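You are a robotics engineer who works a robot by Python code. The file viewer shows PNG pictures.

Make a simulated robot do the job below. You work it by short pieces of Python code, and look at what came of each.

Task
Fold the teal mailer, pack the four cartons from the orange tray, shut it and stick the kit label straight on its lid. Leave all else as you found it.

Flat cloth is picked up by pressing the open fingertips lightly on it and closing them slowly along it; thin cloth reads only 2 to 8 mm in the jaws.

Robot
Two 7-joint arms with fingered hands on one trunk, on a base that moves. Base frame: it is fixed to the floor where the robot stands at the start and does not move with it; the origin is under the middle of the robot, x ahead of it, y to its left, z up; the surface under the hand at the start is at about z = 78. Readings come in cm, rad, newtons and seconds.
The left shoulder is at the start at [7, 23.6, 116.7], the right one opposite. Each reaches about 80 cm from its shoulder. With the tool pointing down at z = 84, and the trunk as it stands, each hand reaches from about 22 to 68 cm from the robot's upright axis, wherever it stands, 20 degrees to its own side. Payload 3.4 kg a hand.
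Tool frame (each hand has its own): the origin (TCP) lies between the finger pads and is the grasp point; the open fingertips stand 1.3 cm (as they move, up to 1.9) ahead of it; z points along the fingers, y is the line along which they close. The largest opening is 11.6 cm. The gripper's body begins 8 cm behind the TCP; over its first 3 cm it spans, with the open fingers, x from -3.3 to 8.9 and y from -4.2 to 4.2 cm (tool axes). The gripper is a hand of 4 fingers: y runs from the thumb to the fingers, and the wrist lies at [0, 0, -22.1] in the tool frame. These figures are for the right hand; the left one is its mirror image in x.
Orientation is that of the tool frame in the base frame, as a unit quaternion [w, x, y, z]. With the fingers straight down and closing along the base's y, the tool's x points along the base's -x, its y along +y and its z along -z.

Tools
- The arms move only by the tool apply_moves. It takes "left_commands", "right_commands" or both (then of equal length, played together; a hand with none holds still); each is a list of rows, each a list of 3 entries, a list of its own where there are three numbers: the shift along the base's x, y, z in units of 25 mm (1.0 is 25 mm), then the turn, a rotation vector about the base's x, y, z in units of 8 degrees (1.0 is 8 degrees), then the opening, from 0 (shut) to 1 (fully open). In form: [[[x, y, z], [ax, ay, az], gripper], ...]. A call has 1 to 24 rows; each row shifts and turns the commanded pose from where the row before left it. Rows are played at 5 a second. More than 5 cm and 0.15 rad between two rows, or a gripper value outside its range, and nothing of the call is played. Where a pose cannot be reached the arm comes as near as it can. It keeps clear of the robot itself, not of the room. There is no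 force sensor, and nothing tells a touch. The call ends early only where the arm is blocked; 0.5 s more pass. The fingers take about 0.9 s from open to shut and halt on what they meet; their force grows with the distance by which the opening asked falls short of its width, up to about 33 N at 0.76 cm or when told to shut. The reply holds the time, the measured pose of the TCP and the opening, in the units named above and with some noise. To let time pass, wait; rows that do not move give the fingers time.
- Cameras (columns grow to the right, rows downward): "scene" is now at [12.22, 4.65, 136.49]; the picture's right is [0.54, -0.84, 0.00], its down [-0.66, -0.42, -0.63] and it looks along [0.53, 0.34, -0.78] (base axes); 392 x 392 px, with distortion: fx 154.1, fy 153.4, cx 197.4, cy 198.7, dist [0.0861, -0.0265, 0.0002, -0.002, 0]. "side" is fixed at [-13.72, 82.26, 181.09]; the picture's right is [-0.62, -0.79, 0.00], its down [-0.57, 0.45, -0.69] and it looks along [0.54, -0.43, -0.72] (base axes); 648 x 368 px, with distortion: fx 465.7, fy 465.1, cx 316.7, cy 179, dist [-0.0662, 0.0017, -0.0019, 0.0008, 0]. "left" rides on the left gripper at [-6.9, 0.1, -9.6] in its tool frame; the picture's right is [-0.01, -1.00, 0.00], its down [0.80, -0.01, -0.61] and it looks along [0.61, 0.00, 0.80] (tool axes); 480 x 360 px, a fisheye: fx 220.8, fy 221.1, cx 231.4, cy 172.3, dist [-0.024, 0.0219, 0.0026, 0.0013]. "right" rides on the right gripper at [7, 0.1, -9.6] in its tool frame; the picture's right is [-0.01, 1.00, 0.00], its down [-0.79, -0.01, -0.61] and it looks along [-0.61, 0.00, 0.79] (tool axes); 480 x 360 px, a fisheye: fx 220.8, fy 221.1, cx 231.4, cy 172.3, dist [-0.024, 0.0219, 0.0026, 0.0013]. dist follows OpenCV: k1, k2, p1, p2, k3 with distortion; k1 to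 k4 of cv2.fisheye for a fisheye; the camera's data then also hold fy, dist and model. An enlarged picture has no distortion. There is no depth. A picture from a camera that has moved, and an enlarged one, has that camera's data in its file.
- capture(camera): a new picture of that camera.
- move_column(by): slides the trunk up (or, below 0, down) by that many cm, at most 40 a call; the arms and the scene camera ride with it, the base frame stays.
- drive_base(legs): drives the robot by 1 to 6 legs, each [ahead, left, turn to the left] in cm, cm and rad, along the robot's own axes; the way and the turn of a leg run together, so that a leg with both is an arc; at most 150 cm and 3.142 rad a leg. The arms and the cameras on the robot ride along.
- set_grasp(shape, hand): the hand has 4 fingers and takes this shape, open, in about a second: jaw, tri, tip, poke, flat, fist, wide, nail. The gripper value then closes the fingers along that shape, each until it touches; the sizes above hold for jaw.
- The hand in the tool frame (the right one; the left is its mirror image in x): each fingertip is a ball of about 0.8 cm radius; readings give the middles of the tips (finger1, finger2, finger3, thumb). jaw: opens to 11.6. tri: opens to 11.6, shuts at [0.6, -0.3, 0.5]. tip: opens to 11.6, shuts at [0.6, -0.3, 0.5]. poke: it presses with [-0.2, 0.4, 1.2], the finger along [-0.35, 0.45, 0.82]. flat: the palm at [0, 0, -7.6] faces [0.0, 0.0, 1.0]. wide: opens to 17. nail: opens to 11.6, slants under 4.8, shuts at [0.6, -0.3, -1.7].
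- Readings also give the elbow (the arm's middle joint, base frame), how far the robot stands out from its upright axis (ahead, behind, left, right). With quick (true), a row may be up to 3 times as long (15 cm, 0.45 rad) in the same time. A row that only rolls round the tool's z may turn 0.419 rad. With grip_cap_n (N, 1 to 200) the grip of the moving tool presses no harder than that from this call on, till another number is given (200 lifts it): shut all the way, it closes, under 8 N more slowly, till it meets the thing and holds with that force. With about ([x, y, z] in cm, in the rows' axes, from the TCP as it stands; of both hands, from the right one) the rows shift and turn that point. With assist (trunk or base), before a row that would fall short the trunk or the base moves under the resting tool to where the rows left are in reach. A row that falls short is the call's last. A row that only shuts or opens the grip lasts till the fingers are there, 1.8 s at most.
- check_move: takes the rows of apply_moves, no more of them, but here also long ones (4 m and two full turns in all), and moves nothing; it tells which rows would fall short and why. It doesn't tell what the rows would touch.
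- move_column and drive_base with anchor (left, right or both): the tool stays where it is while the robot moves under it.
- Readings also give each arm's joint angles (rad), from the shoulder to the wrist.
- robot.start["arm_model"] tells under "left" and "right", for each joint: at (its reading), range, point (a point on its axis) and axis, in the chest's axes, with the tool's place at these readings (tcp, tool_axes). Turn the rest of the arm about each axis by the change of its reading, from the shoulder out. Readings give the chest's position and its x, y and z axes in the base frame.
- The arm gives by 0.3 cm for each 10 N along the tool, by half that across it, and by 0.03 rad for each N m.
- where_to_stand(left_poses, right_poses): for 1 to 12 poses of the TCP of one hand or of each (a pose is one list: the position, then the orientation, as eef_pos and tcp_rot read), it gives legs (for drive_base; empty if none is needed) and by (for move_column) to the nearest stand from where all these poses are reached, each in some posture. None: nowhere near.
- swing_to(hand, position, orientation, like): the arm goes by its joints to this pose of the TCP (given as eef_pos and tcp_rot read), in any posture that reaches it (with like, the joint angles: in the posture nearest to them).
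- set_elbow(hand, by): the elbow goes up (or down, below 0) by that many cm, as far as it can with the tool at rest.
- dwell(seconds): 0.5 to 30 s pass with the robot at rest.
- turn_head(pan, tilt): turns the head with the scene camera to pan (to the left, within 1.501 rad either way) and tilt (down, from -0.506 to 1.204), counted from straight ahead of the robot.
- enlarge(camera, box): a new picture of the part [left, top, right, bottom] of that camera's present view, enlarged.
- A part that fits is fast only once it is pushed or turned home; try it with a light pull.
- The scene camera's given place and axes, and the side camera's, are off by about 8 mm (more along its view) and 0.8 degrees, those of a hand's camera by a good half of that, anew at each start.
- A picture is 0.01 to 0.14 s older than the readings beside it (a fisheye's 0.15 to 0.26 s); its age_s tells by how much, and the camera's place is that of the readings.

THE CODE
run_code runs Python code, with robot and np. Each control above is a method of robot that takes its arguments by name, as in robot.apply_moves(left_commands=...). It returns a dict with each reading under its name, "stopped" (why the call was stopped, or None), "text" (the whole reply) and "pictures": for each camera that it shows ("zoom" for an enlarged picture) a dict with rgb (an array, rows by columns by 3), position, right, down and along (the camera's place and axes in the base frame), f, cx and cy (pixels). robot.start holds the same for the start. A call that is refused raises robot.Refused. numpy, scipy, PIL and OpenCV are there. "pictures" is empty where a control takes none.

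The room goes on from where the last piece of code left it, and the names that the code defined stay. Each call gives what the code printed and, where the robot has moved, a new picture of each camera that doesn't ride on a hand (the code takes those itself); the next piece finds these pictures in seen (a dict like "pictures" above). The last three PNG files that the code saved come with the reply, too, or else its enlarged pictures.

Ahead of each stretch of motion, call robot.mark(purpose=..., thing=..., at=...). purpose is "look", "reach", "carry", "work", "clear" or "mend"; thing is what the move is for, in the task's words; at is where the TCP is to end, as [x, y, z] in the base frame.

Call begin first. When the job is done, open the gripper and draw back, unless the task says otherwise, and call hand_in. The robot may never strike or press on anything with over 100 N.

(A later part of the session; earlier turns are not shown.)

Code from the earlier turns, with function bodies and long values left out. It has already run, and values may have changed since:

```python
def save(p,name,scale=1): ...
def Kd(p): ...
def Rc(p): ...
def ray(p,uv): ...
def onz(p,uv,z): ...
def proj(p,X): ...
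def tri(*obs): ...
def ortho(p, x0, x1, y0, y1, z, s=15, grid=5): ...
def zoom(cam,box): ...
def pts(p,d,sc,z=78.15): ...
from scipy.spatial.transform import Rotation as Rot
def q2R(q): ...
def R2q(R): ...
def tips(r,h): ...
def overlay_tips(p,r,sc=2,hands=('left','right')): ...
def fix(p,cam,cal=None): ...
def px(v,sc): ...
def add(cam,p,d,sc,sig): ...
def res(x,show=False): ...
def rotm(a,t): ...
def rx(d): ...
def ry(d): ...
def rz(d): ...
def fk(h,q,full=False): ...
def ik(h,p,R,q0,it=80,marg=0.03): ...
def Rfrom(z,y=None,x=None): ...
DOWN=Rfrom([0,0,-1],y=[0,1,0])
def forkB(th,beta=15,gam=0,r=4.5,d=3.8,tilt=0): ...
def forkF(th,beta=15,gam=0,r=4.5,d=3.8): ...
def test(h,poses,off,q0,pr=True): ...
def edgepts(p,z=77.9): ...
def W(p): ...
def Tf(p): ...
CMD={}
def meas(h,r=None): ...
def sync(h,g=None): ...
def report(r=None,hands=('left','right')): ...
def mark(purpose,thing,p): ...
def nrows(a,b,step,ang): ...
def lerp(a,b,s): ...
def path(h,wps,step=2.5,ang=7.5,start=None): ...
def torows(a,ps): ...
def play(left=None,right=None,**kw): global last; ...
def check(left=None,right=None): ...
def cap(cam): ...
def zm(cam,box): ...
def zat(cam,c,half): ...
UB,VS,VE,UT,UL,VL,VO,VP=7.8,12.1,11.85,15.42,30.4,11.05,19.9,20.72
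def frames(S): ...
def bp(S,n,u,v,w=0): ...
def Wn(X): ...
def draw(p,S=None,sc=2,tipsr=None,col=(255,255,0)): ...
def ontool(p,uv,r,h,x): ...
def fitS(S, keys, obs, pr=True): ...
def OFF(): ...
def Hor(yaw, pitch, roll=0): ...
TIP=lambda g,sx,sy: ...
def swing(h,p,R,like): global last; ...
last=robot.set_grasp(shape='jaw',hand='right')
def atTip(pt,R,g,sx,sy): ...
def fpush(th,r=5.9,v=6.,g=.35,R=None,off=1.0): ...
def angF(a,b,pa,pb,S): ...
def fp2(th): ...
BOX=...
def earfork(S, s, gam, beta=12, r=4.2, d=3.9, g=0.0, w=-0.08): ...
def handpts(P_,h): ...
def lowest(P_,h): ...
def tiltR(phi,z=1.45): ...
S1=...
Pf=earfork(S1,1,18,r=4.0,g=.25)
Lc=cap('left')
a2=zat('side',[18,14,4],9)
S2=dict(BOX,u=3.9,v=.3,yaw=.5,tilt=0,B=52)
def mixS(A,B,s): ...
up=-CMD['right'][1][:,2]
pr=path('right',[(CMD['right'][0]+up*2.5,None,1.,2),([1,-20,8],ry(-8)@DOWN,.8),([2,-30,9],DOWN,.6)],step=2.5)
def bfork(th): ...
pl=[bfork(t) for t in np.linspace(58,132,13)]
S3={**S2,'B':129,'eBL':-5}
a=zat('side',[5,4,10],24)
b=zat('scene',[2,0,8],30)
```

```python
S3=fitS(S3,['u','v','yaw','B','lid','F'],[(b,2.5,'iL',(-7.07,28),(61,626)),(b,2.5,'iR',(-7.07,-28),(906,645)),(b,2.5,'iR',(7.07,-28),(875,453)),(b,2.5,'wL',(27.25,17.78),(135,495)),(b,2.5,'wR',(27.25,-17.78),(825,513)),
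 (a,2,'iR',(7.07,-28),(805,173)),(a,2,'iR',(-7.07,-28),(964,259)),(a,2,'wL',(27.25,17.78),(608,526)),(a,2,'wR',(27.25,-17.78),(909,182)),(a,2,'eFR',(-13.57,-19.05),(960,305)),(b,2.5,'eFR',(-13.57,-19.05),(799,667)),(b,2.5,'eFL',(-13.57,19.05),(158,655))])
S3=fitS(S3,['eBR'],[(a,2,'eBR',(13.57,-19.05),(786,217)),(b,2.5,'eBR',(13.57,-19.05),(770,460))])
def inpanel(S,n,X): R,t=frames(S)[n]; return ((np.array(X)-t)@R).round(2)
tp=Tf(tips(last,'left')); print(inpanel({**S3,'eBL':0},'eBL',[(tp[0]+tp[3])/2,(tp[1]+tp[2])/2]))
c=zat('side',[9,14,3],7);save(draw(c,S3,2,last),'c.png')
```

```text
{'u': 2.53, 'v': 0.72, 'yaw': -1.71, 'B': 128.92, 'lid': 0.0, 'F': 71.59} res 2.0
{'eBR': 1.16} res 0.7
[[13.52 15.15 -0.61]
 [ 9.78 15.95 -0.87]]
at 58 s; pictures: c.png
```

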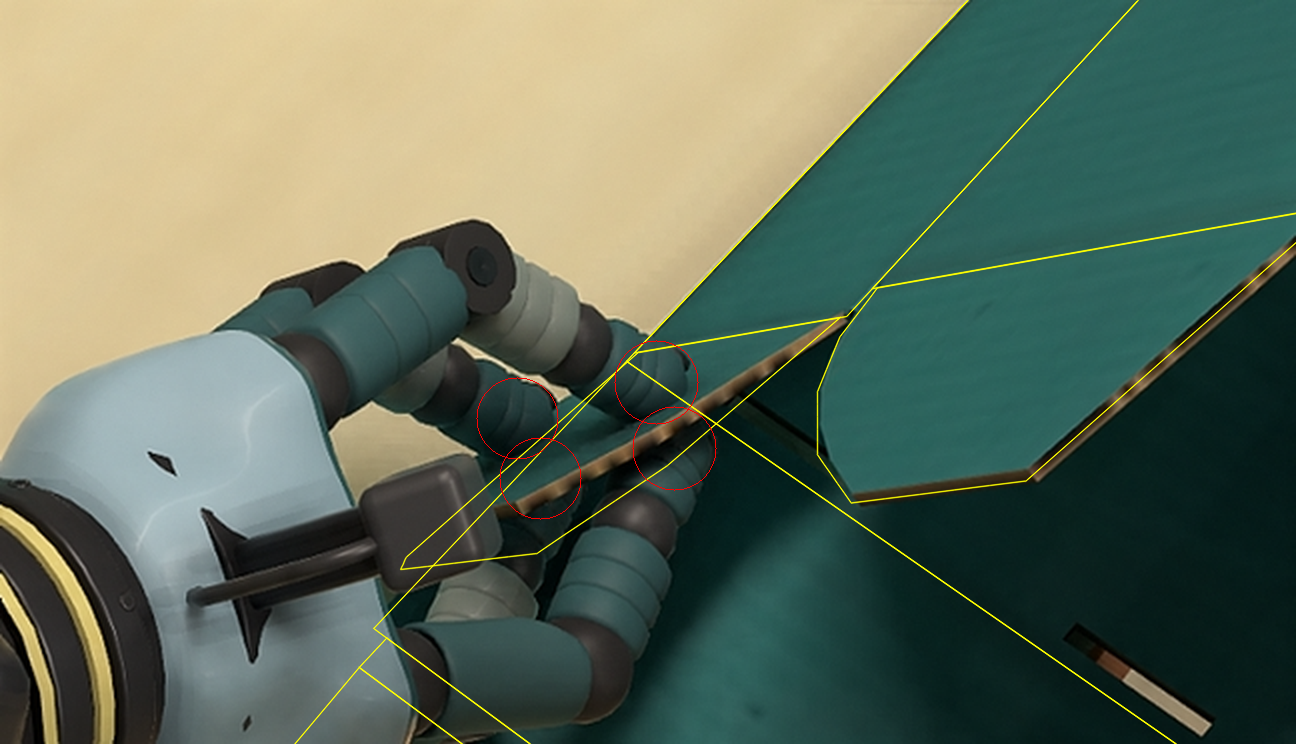

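```python
S3['eBL']=-11
Pn=earfork({**S3,'B':132},1,-17,r=3.9); pm,Rm=meas('left')
print(Pn[0].round(2),pm.round(2),np.degrees(Rot.from_matrix(Pn[1]@Rm.T).as_rotvec()).round(1))
def bfork2(th,S,e,gam): return earfork({**S,'B':th,'eBL':e},1,gam,r=3.9)
Sx={**S3,'u':3.0,'yaw':-1}
pl=[bfork2(137,S3,-12.5,-17),bfork2(142,mixS(S3,Sx,.5),-14.5,-17),bfork2(148,Sx,-17,-16)]
print([lowest(P_,'left') for P_ in pl])
play(left=pl); report(hands=['left']);print(last['left_fingertips'])
S4={**Sx,'B':144,'eBL':-17}
a=zat('side',[5,4,10],24);save(draw(a,S4,2,last),'a.png')
b=zat('scene',[2,0,8],30);save(draw(b,S4,2.5,last),'b.png')
```

```text
[ 8.89 16.55  3.88] [ 9.1  16.31  3.92] [ 1.7 -1.  -3.2]
[0.95, 0.95, 0.96]
left p [ 8.48 16.36  4.08] err [ 0.02 -0.15  0.51] rot err [-0.8  1.2 -0.1] w 0.31 q [0.218, 0.738, -0.368, 1.585, 1.754, -1.464, -0.909]
   tips [[7.13, 15.43, 5.41], [10.2, 16.48, 3.08], [9.57, 16.83, 2.21], [6.51, 16.06, 4.46]]
t 59.4 chest [-32.2  -0.1  38.8]
[[-1.96, 0.73, 0.23], [1.98, 0.11, 0.2], [1.93, -0.98, 0.48], [-1.92, -0.56, 0.32]]
at 59 s; pictures: scene, side, a.png, b.png
```

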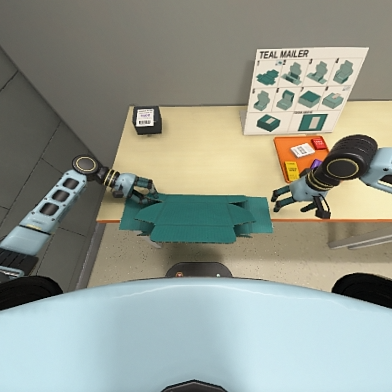

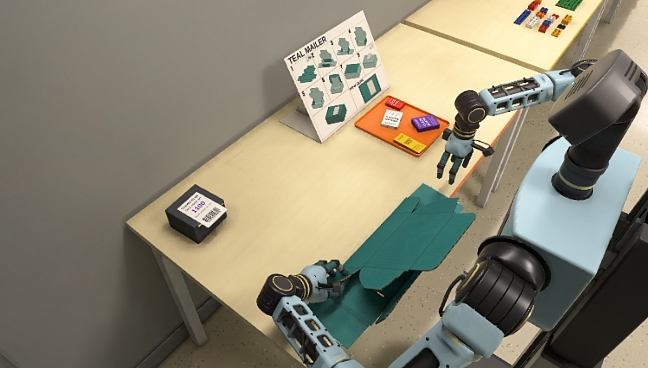

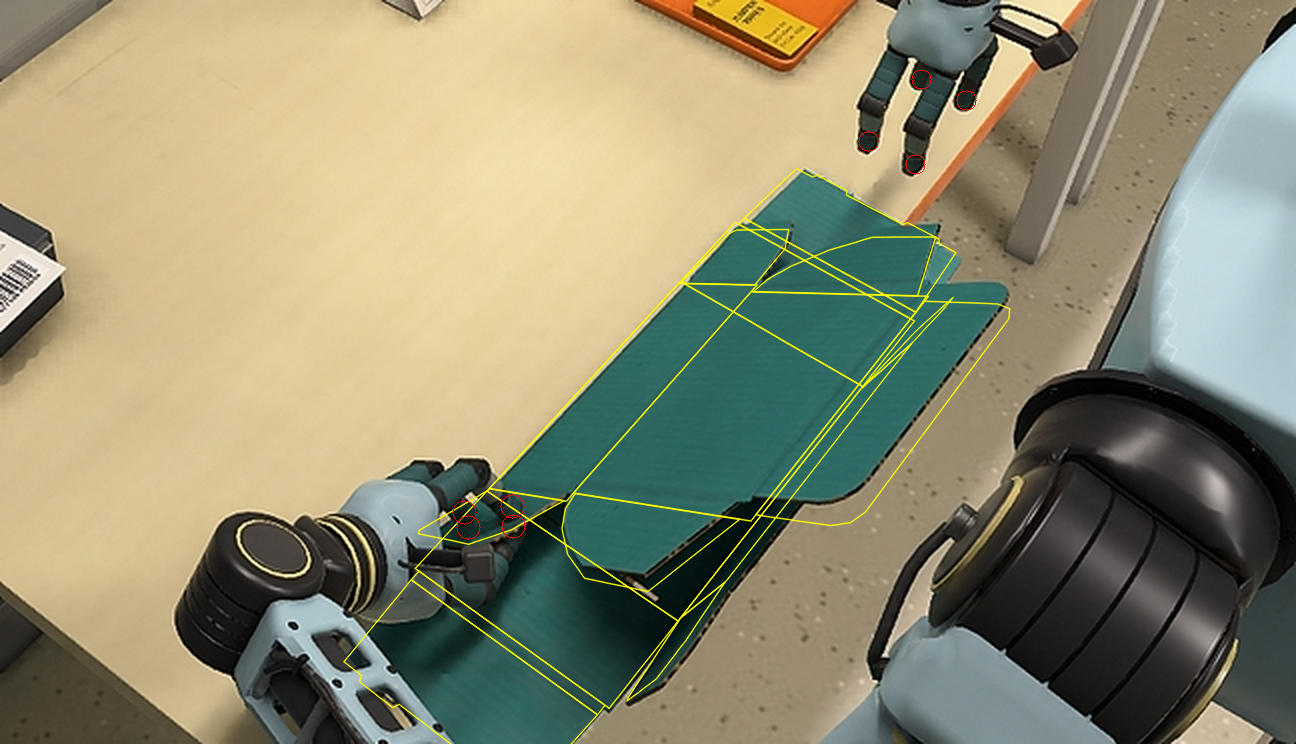

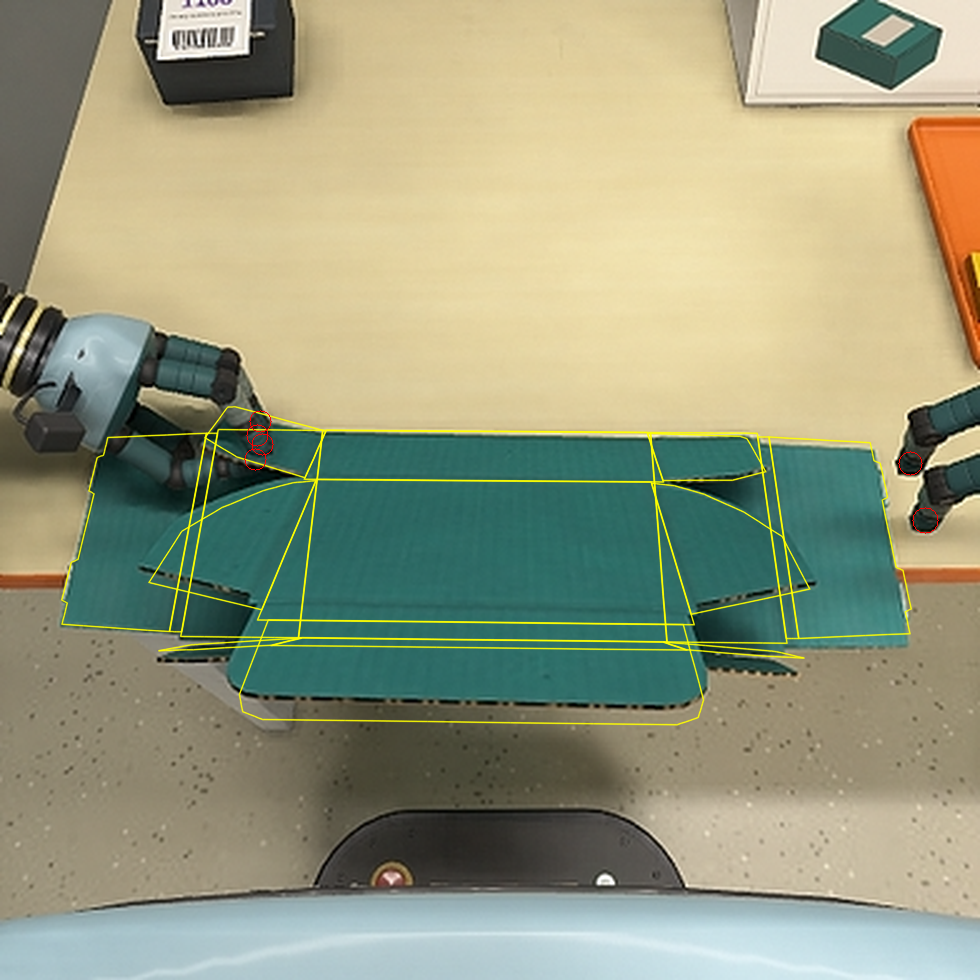

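```python
S4=fitS(S4,['u','v','yaw','B','F'],[(b,2.5,'iL',(-7.07,28),(61,626)),(b,2.5,'iR',(-7.07,-28),(906,646)),(b,2.5,'iR',(7.07,-28),(875,449)),(b,2.5,'wL',(27.25,17.78),(139,566)),(b,2.5,'wR',(27.25,-17.78),(816,583)),
 (a,2,'iR',(7.07,-28),(805,171)),(a,2,'iR',(-7.07,-28),(962,258)),(a,2,'wL',(27.25,17.78),(645,573)),(a,2,'wR',(27.25,-17.78),(939,223)),(b,2.5,'eFR',(-13.57,-19.05),(796,674)),(b,2.5,'eFL',(-13.57,19.05),(157,660))])
S5={**S2,'u':4.0,'v':.5,'yaw':0}
def back(th):
    s=np.clip((140-th)/55,0,1); S=mixS({**S4,'z':.5},{**S5,'z':.3},s)
    return earfork({**S,'B':th,'eBL':np.interp(th,[95,130,145],[-2,-11,-17])},1,np.interp(th,[70,90,120,150],[8,0,-15,-17]),r=3.9)
pl=[back(t) for t in np.linspace(141,76,11)]
print([lowest(P_,'left') for P_ in pl])
mark('work','teal mailer',pl[-1][0])
play(left=pl); report(hands=['left']);print(last['left_fingertips'])
S5.update(B=76,eBL=-2,F=72)
a=zat('side',[8,4,10],24);save(draw(a,S5,2,last),'a.png')
b=zat('scene',[6,0,8],30);save(draw(b,S5,2.5,last),'b.png')
```

```text
{'u': 2.49, 'v': 0.66, 'yaw': -1.58, 'B': 139.93, 'F': 69.03} res 3.4
[1.28, 1.25, 1.24, 1.27, 1.3, 1.33, 1.36, 0.95, 0.79, 0.77, 0.86]
left p [13.08 16.61  4.19] err [ 0.13 -0.02  0.07] rot err [-0.1  0.4 -0.1] w 0.21 q [0.276, 0.628, -0.372, 1.229, 2.073, -1.435, 0.04]
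   tips [[14.0, 15.98, 5.87], [13.04, 16.86, 2.28], [11.84, 16.63, 2.46], [12.82, 15.78, 5.95]]
t 62.2 chest [-32.1  -0.   38.8]
[[-1.94, 0.47, 0.27], [1.87, 0.41, 0.17], [1.94, -0.81, 0.35], [-1.78, -0.71, 0.43]]
at 62 s; pictures: scene, side, a.png, b.png
```

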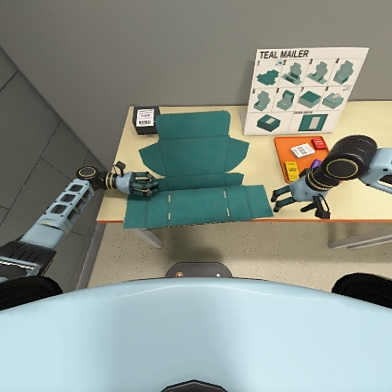

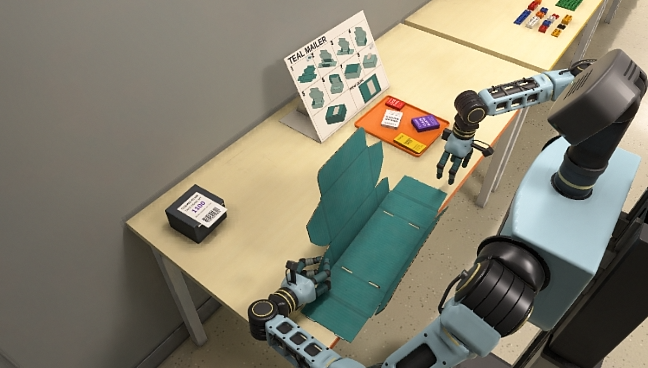

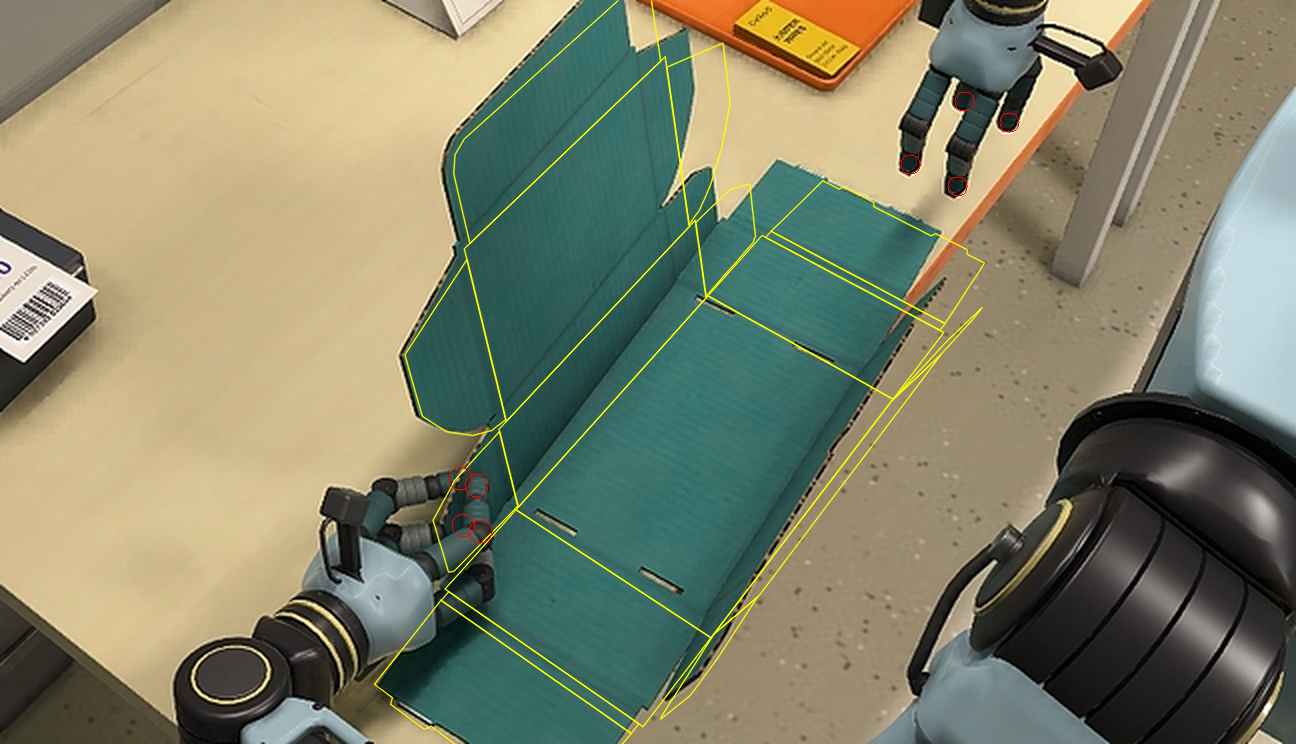

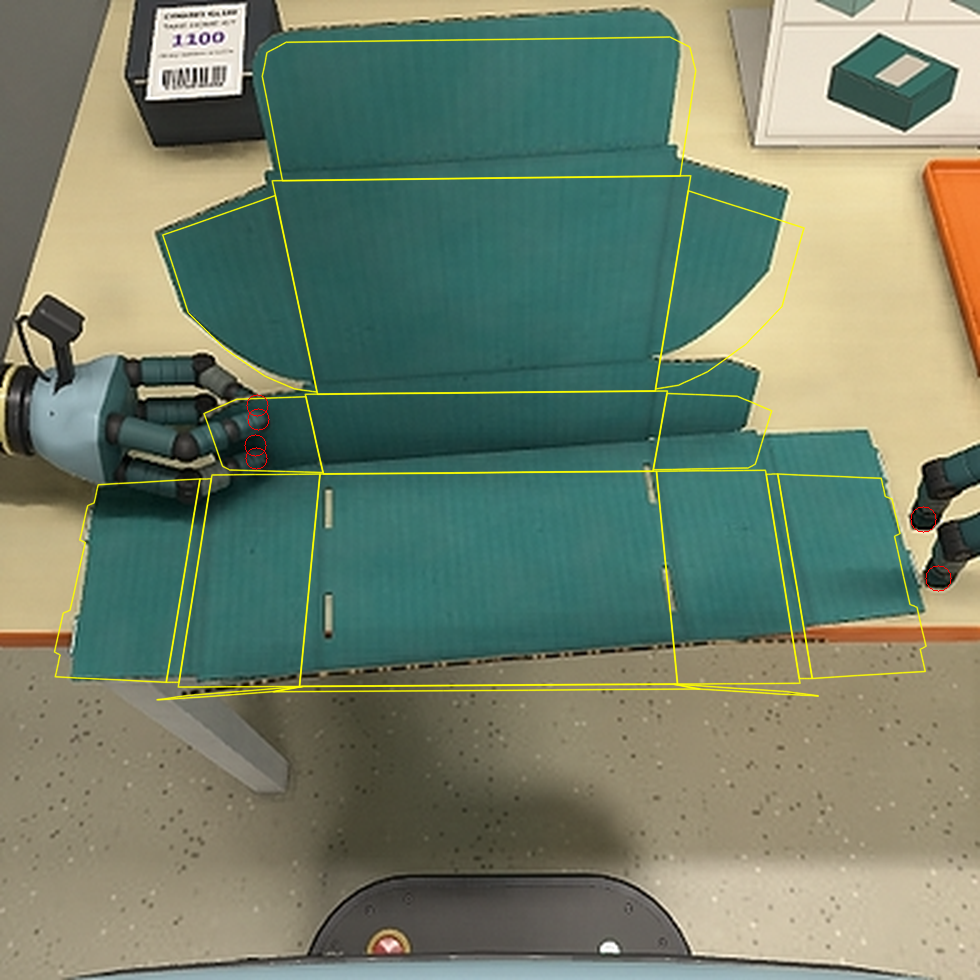

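```python
BOX=fitS({**S5,'z':.25},['u','v','yaw','B','F'],[(b,2.5,'iL',(-7.07,28),(70,680)),(b,2.5,'iR',(-7.07,-28),(926,610)),(b,2.5,'iR',(7.07,-28),(868,430)),(b,2.5,'iL',(7.07,28),(95,486)),(b,2.5,'wL',(27.25,17.78),(155,232)),(b,2.5,'wR',(27.25,-17.78),(789,190)),
 (a,2,'iR',(7.07,-28),(777,160)),(a,2,'iR',(-7.07,-28),(938,233)),(a,2,'wL',(27.25,17.78),(400,356)),(a,2,'wR',(27.25,-17.78),(686,29)),(a,2,'eFR',(-13.57,-19.05),(945,279)),(b,2.5,'eFR',(-13.57,-19.05),(826,640)),(b,2.5,'eFL',(-13.57,19.05),(178,694))])
def hold(S,u,v,z,g=1.,hand='right'):
    p=bp(S,'base',u,v);return [np.array([p[0],p[1],z]),rz(S['yaw']+(0 if hand=='right' else 180))@DOWN,g]
mark('reach','teal mailer',hold(BOX,0,-3.5,1.5)[0])
CMD['right'][0]=meas('right')[0]
play(right=path('right',[hold(BOX,0,-14,6.5,.9),hold(BOX,0,-4.5,3.),hold(BOX,0,-3.5,1.05)+[2]],step=2.8))
play(left=path('left',[(None,None,.45,3)]))
report()
a=zat('side',[8,4,10],24);save(draw(a,BOX,2,last),'a.png')
b=zat('scene',[6,0,8],30);save(draw(b,BOX,2.5,last),'b.png')
```

```text
{'u': 5.97, 'v': 0.1, 'yaw': 4.32, 'B': 77.73, 'F': 70.25} res 1.4
left p [13.08 16.75  4.27] err [0.13 0.11 0.15] rot err [-0.1  0.  -0.3] w 5.17 q [0.272, 0.628, -0.372, 1.23, 2.072, -1.433, 0.031]
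   tips [[16.82, 16.07, 5.19], [15.92, 16.88, 1.61], [9.33, 16.58, 3.16], [10.23, 15.71, 6.69]]
right p [ 6.25 -3.53  1.49] err [ 0.01 -0.14  0.44] rot err [-0.3 -0.3 -0.1] w 11.6 q [1.225, 0.435, -1.684, 1.812, 1.19, -1.405, -0.215]
   tips [[3.88, 2.96, 1.11], [7.68, 3.32, 1.07], [8.67, -9.99, 1.05], [4.88, -10.27, 0.98]]
t 67.5 chest [-32.1   0.   39. ]
at 68 s; pictures: scene, side, a.png, b.png
```

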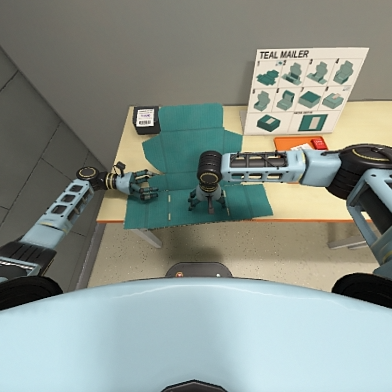

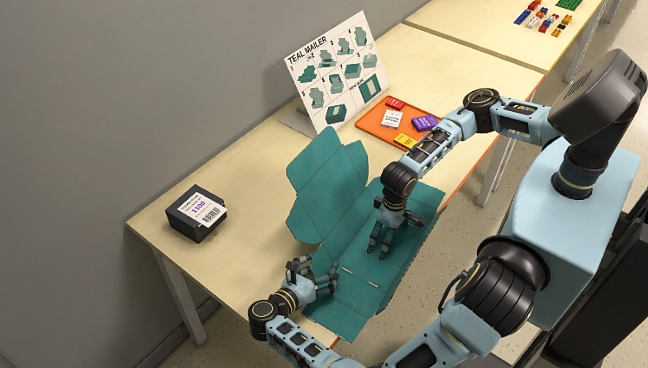

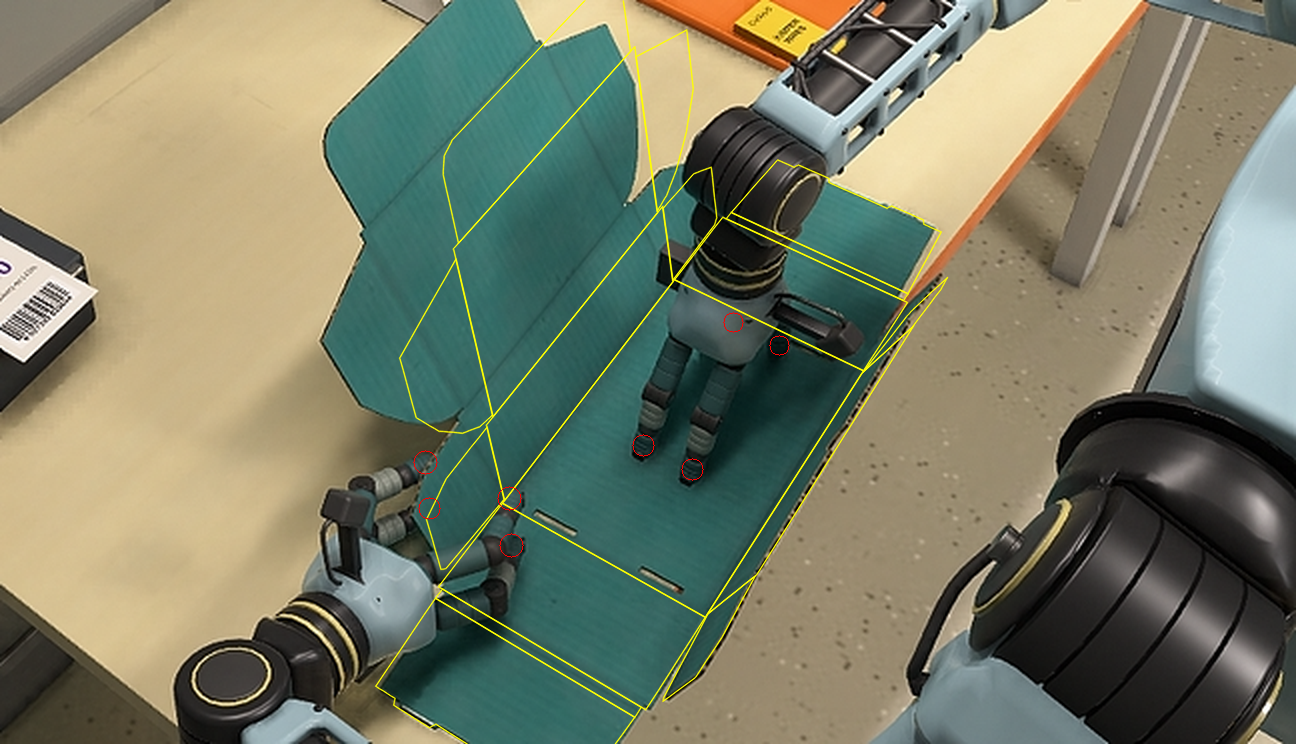

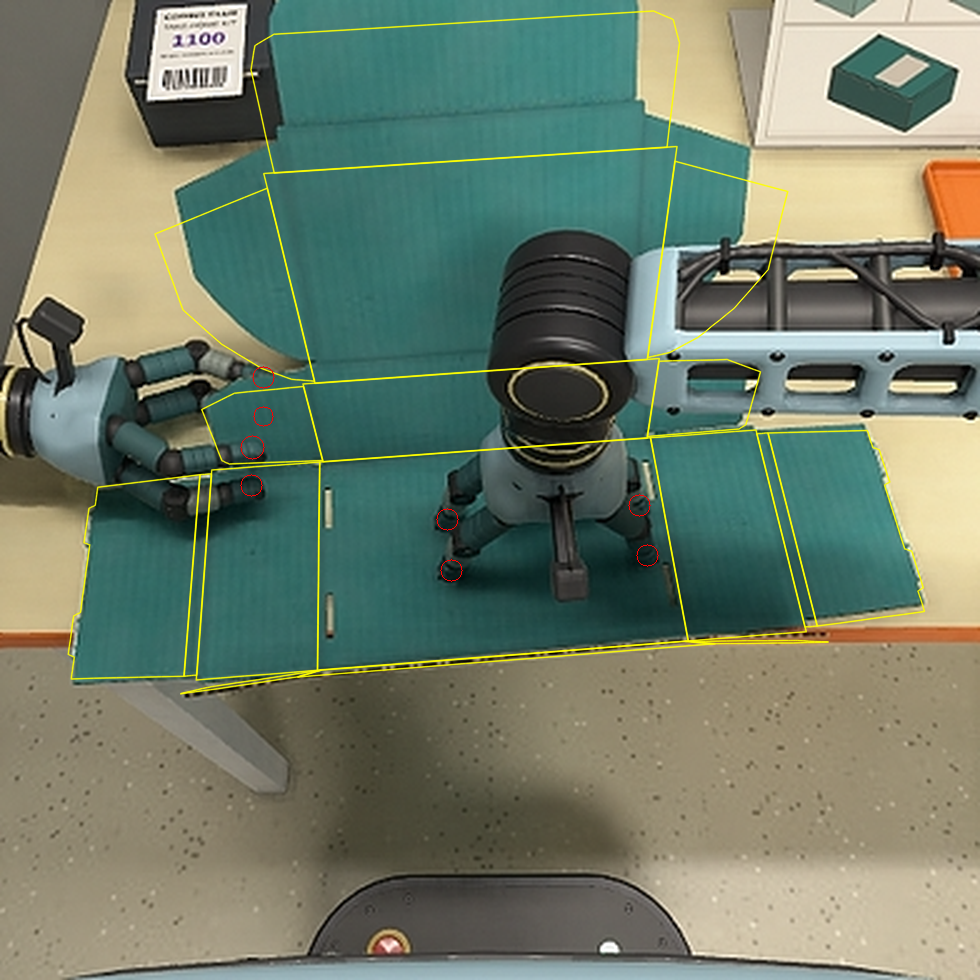

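```python
BOX=fitS({**BOX,'B':62},['B','lid','F'],[(b,2.5,'wL',(27.25,17.78),(175,190)),(b,2.5,'wR',(27.25,-17.78),(750,149)),(b,2.5,'lid',(15.6,11.05),(315,361)),(a,2,'lid',(15.6,-11.05),(628,204)),
 (a,2,'wL',(27.25,17.78),(321,341)),(a,2,'wR',(27.25,-17.78),(606,25)),(a,2,'eFR',(-13.57,-19.05),(945,278)),(b,2.5,'eFR',(-13.57,-19.05),(826,633)),(b,2.5,'eFL',(-13.57,19.05),(182,694))])
tp=Tf(tips(last,'left')); print(inpanel({**BOX,'eBL':0},'eBL',tp))
Lc=cap('left');save(draw(Lc,BOX,2,last),'c.png')
c=zat('side',[13,16,4],7);save(draw(c,BOX,2,last),'a.png')
```

```text
{'B': 59.64, 'lid': -2.74, 'F': 71.34} res 2.7
[[14.2  15.11 -1.15]
 [10.68 15.99 -2.23]
 [ 8.69 16.18  4.24]
 [12.15 15.24  5.3 ]]
at 68 s; pictures: c.png, a.png
```

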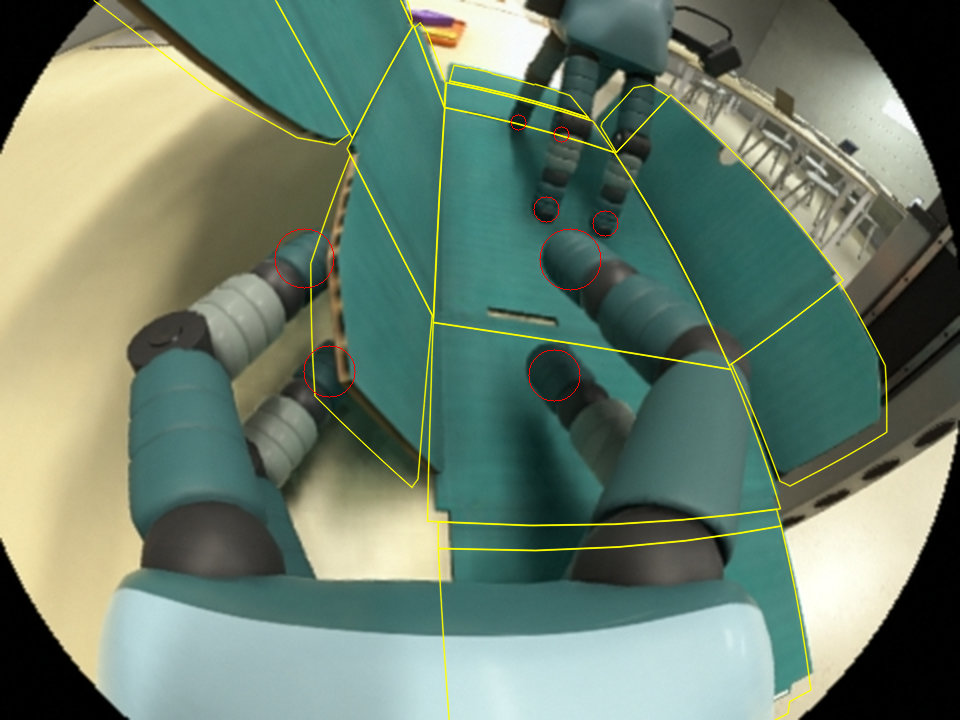

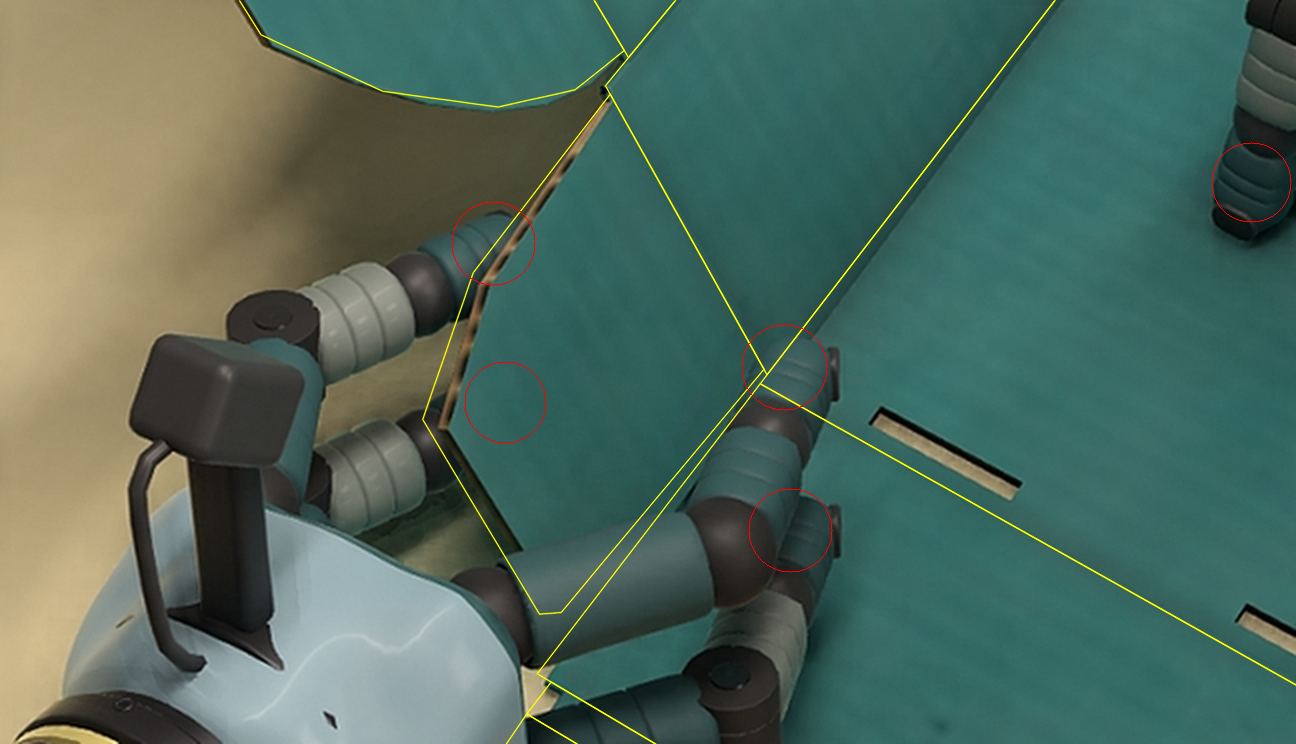

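```python
def B2T(S,p): return rz(S['yaw'])@np.array(p,float)+[S['u'],S['v'],0]
def sideR(S,s,pitch,roll='B',yaw=90):
    # hand comes from side s (+1 left), pointing inward; roll B: camera up, A: camera toward the robot
    z=rz(-s*yaw)@ry(pitch)@np.array([1,0,0.])
    cam=np.array([0,0,1.]) if roll=='B' else np.cross(z,[0,0,1.])*s
    if roll=='A' and abs(pitch)>80: cam=rz(-s*yaw)@np.array([0,-s,0.])
    return rz(S['yaw'])@Rfrom(z,x=cam*(-s))
def picktip(R,g,dirs):
    c=[TIP(g,sx,sy) for sx in(1,-1) for sy in(1,-1)]; return max(c,key=lambda t:(R@t)@np.array(dirs,float))
def earpush(S,s,f,psi,th,g=.45,a_=5.,z=4.9,off=1.05,pitch=25):
    # f=+1 back wall, -1 front wall
    p_,t_=np.radians(psi),np.radians(th); n=a_*np.sin(p_)-off*np.cos(p_); lat=a_*np.cos(p_)+off*np.sin(p_)
    h=(z-.2-n*np.cos(t_))/np.sin(t_); u=UB+h*np.cos(t_)-n*np.sin(t_)
    R=sideR(S,s,pitch); t=picktip(R,g,[f,0,1]); return [B2T(S,[f*u,s*(VE+lat),z])-R@t,R,g]
thB=lambda p:np.interp(p,[0,45,90,132],[78,78,62,52])
psis=[0,15,30,45,60,75,90,102,113,123,132]
pl=path('left',[earpush(BOX,1,1,-8,64,a_=4.6)],step=1.5)+path('left',[earpush(BOX,1,1,0,78)],step=1.5,start=earpush(BOX,1,1,-8,64,a_=4.6))+[earpush(BOX,1,1,p,thB(p)) for p in psis[1:]]
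print(sideR(BOX,1,25).round(2),CMD['left'][1].round(2))
print([lowest(P_,'left') for P_ in pl]); print([P_[0].round(1).tolist() for P_ in pl])
check(left=pl)
```

```text
[[-0.03  1.    0.07]
 [ 0.42  0.08 -0.9 ]
 [-0.91  0.   -0.42]] [[-0.23  0.97  0.01]
 [ 0.21  0.06 -0.98]
 [-0.95 -0.22 -0.22]]
[0.53, 0.53, 0.56, 0.56, 0.56, 0.56, 0.56, 0.56, 0.56, 0.56, 0.56, 0.56, 0.56, 0.56, 0.56]
[[13.0, 17.2, 3.9], [13.1, 17.7, 3.6], [13.2, 18.2, 3.4], [12.1, 18.4, 3.4], [11.1, 18.6, 3.4], [9.7, 18.6, 3.4], [8.4, 18.3, 3.4], [7.2, 17.6, 3.4], [6.6, 16.7, 3.4], [6.2, 15.6, 3.4], [6.1, 14.3, 3.4], [6.2, 13.3, 3.4], [6.5, 12.3, 3.4], [7.0, 11.5, 3.4], [7.6, 10.8, 3.4]]
every row is in reach
left fingertips at the last pose, as now bent (base frame): [[36.8, 34.3, 82.9], [36.3, 35.8, 79.4], [29.8, 33.8, 79.5], [30.3, 32.2, 82.8]]
at 68 s; pictures: scene, side
```

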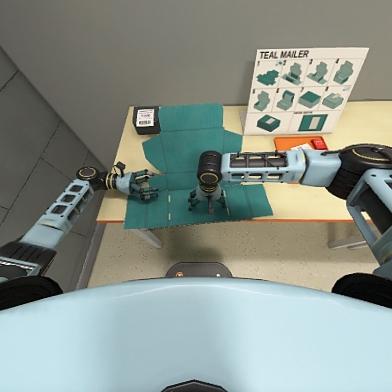

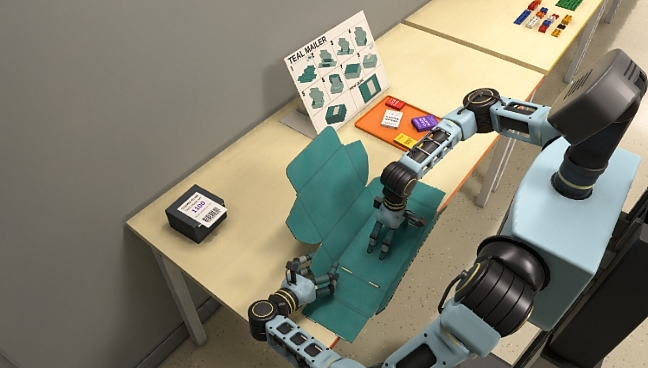

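```python
CMD['left'][0]=meas('left')[0]
pl=[earpush(BOX,1,1,-4,68,a_=4.7,z=5.2)]
pl=path('left',[pl[0]],step=1.5)+[earpush(BOX,1,1,p,thB(p),z=5.05) for p in psis]
mark('work','teal mailer',pl[-1][0])
play(left=pl); report()
S={**BOX,'B':52,'eBL':130}
a=zat('side',[10,10,5],13);save(draw(a,S,2,last),'a.png')
b=zat('scene',[8,6,5],20);save(draw(b,S,2.5,last),'b.png')
Lc=cap('left');save(draw(Lc,None,2,last),'c.png')
```

```text
left p [ 7.5  10.72  3.49] err [-0.24 -0.09 -0.05] rot err [0.  0.2 0. ] w 5.15 q [0.03, 0.75, -0.412, 1.759, 1.824, -1.07, 0.127]
   tips [[10.99, 9.74, 4.96], [10.79, 11.38, 1.52], [4.05, 10.91, 1.64], [4.24, 9.24, 4.98]]
right p [ 6.11 -3.2   1.49] err [-0.12  0.19  0.44] rot err [ 0.2 -0.4  0. ] w 11.53 q [1.223, 0.436, -1.682, 1.813, 1.194, -1.4, -0.22]
   tips [[3.72, 3.17, 1.03], [7.53, 3.51, 1.08], [8.55, -9.66, 1.0], [4.77, -9.9, 1.08]]
t 71.7 chest [-32.2   0.2  38.9]
at 72 s; pictures: scene, side, a.png, b.png, c.png
```

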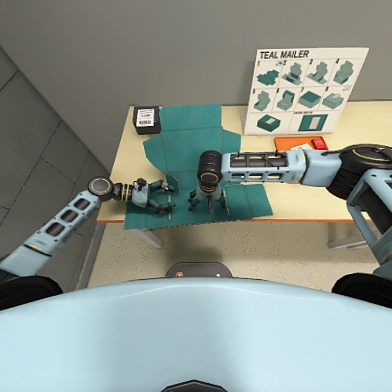

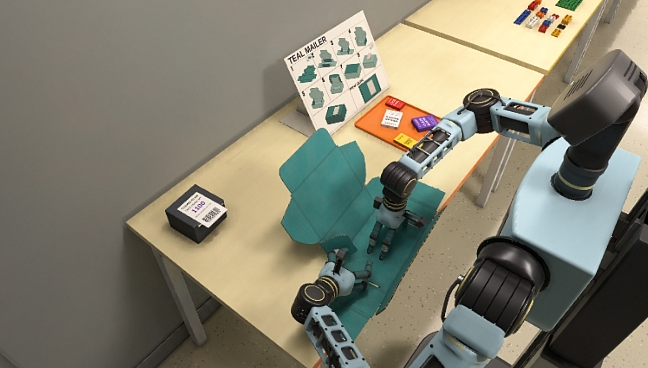

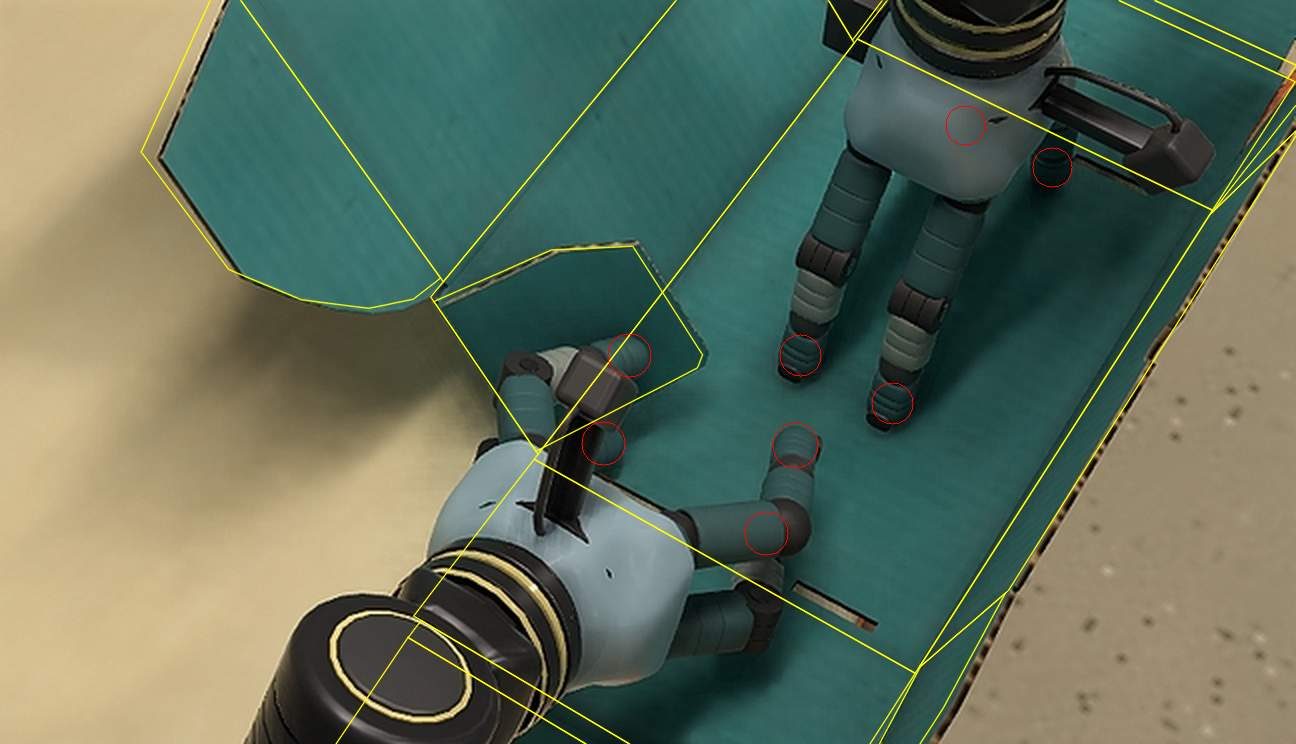

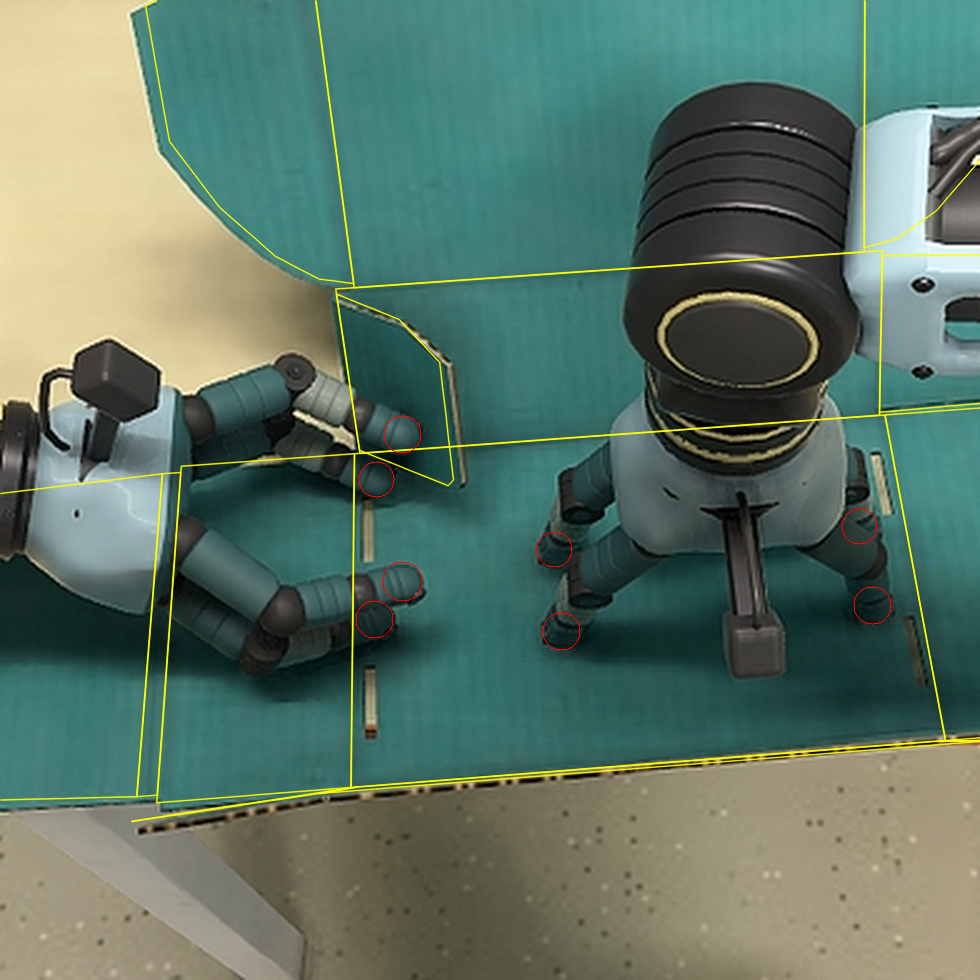

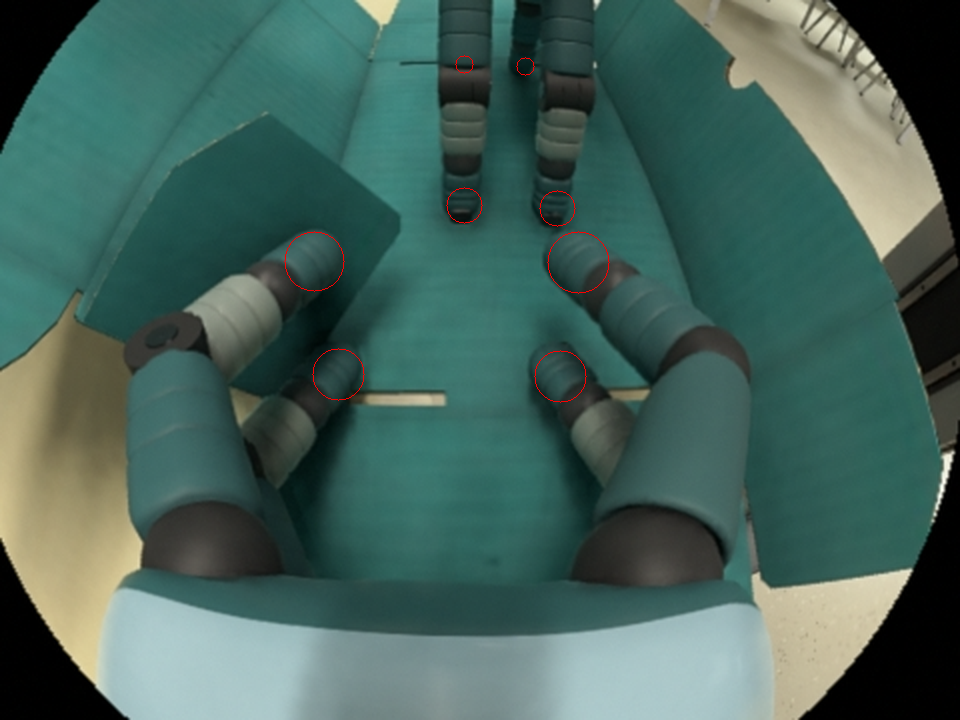

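```python
thF=lambda p:np.interp(p,[0,45,90,132],[86,86,73,64])
Rs=sideR(BOX,1,25)
st0=earpush(BOX,1,-1,-10,68,g=.3,a_=4.8,z=5.2)
p0=rz(-BOX['yaw'])@(st0[0]-[BOX['u'],BOX['v'],0]);print(p0)
pl=path('left',[(B2T(BOX,[1.2,15,3.6]),Rs,.45),(B2T(BOX,[-1.5,22,3.9]),Rs,.35),(B2T(BOX,[p0[0]+1,22.5,3.9]),Rs,.3),(B2T(BOX,[p0[0]-.2,21,3.8]),Rs,.3),st0],step=2.4)+[earpush(BOX,1,-1,p,thF(p),g=.3,z=5.05) for p in psis]
mark('work','teal mailer',pl[-1][0])
play(left=pl); report()
S={**BOX,'B':56,'eBL':68,'F':63,'eFL':132}
a=zat('side',[6,10,5],13);save(draw(a,S,2,last),'a.png')
b=zat('scene',[6,6,5],20);save(draw(b,S,2.5,last),'b.png')
Lc=cap('left');save(draw(Lc,None,2,last),'c.png')
```

```text
[-9.29435882 17.65087522  3.68932434]
left p [ 2.43 10.3   3.34] err [-0.04 -0.11 -0.2 ] rot err [-0.   0.2 -0.1] w 3.42 q [-0.173, 0.838, -0.36, 1.944, 1.829, -0.972, 0.12]
   tips [[4.97, 9.22, 4.81], [4.91, 10.83, 1.42], [-0.15, 10.49, 1.39], [0.08, 8.99, 4.78]]
right p [ 6.12 -3.22  1.48] err [-0.11  0.17  0.43] rot err [ 0.1 -0.4 -0.1] w 11.54 q [1.227, 0.436, -1.681, 1.815, 1.196, -1.405, -0.216]
   tips [[3.72, 3.23, 1.1], [7.55, 3.5, 1.06], [8.54, -9.67, 1.01], [4.83, -9.93, 1.04]]
t 76.9 chest [-32.1   0.2  38.8]
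at 77 s; pictures: scene, side, a.png, b.png, c.png
```

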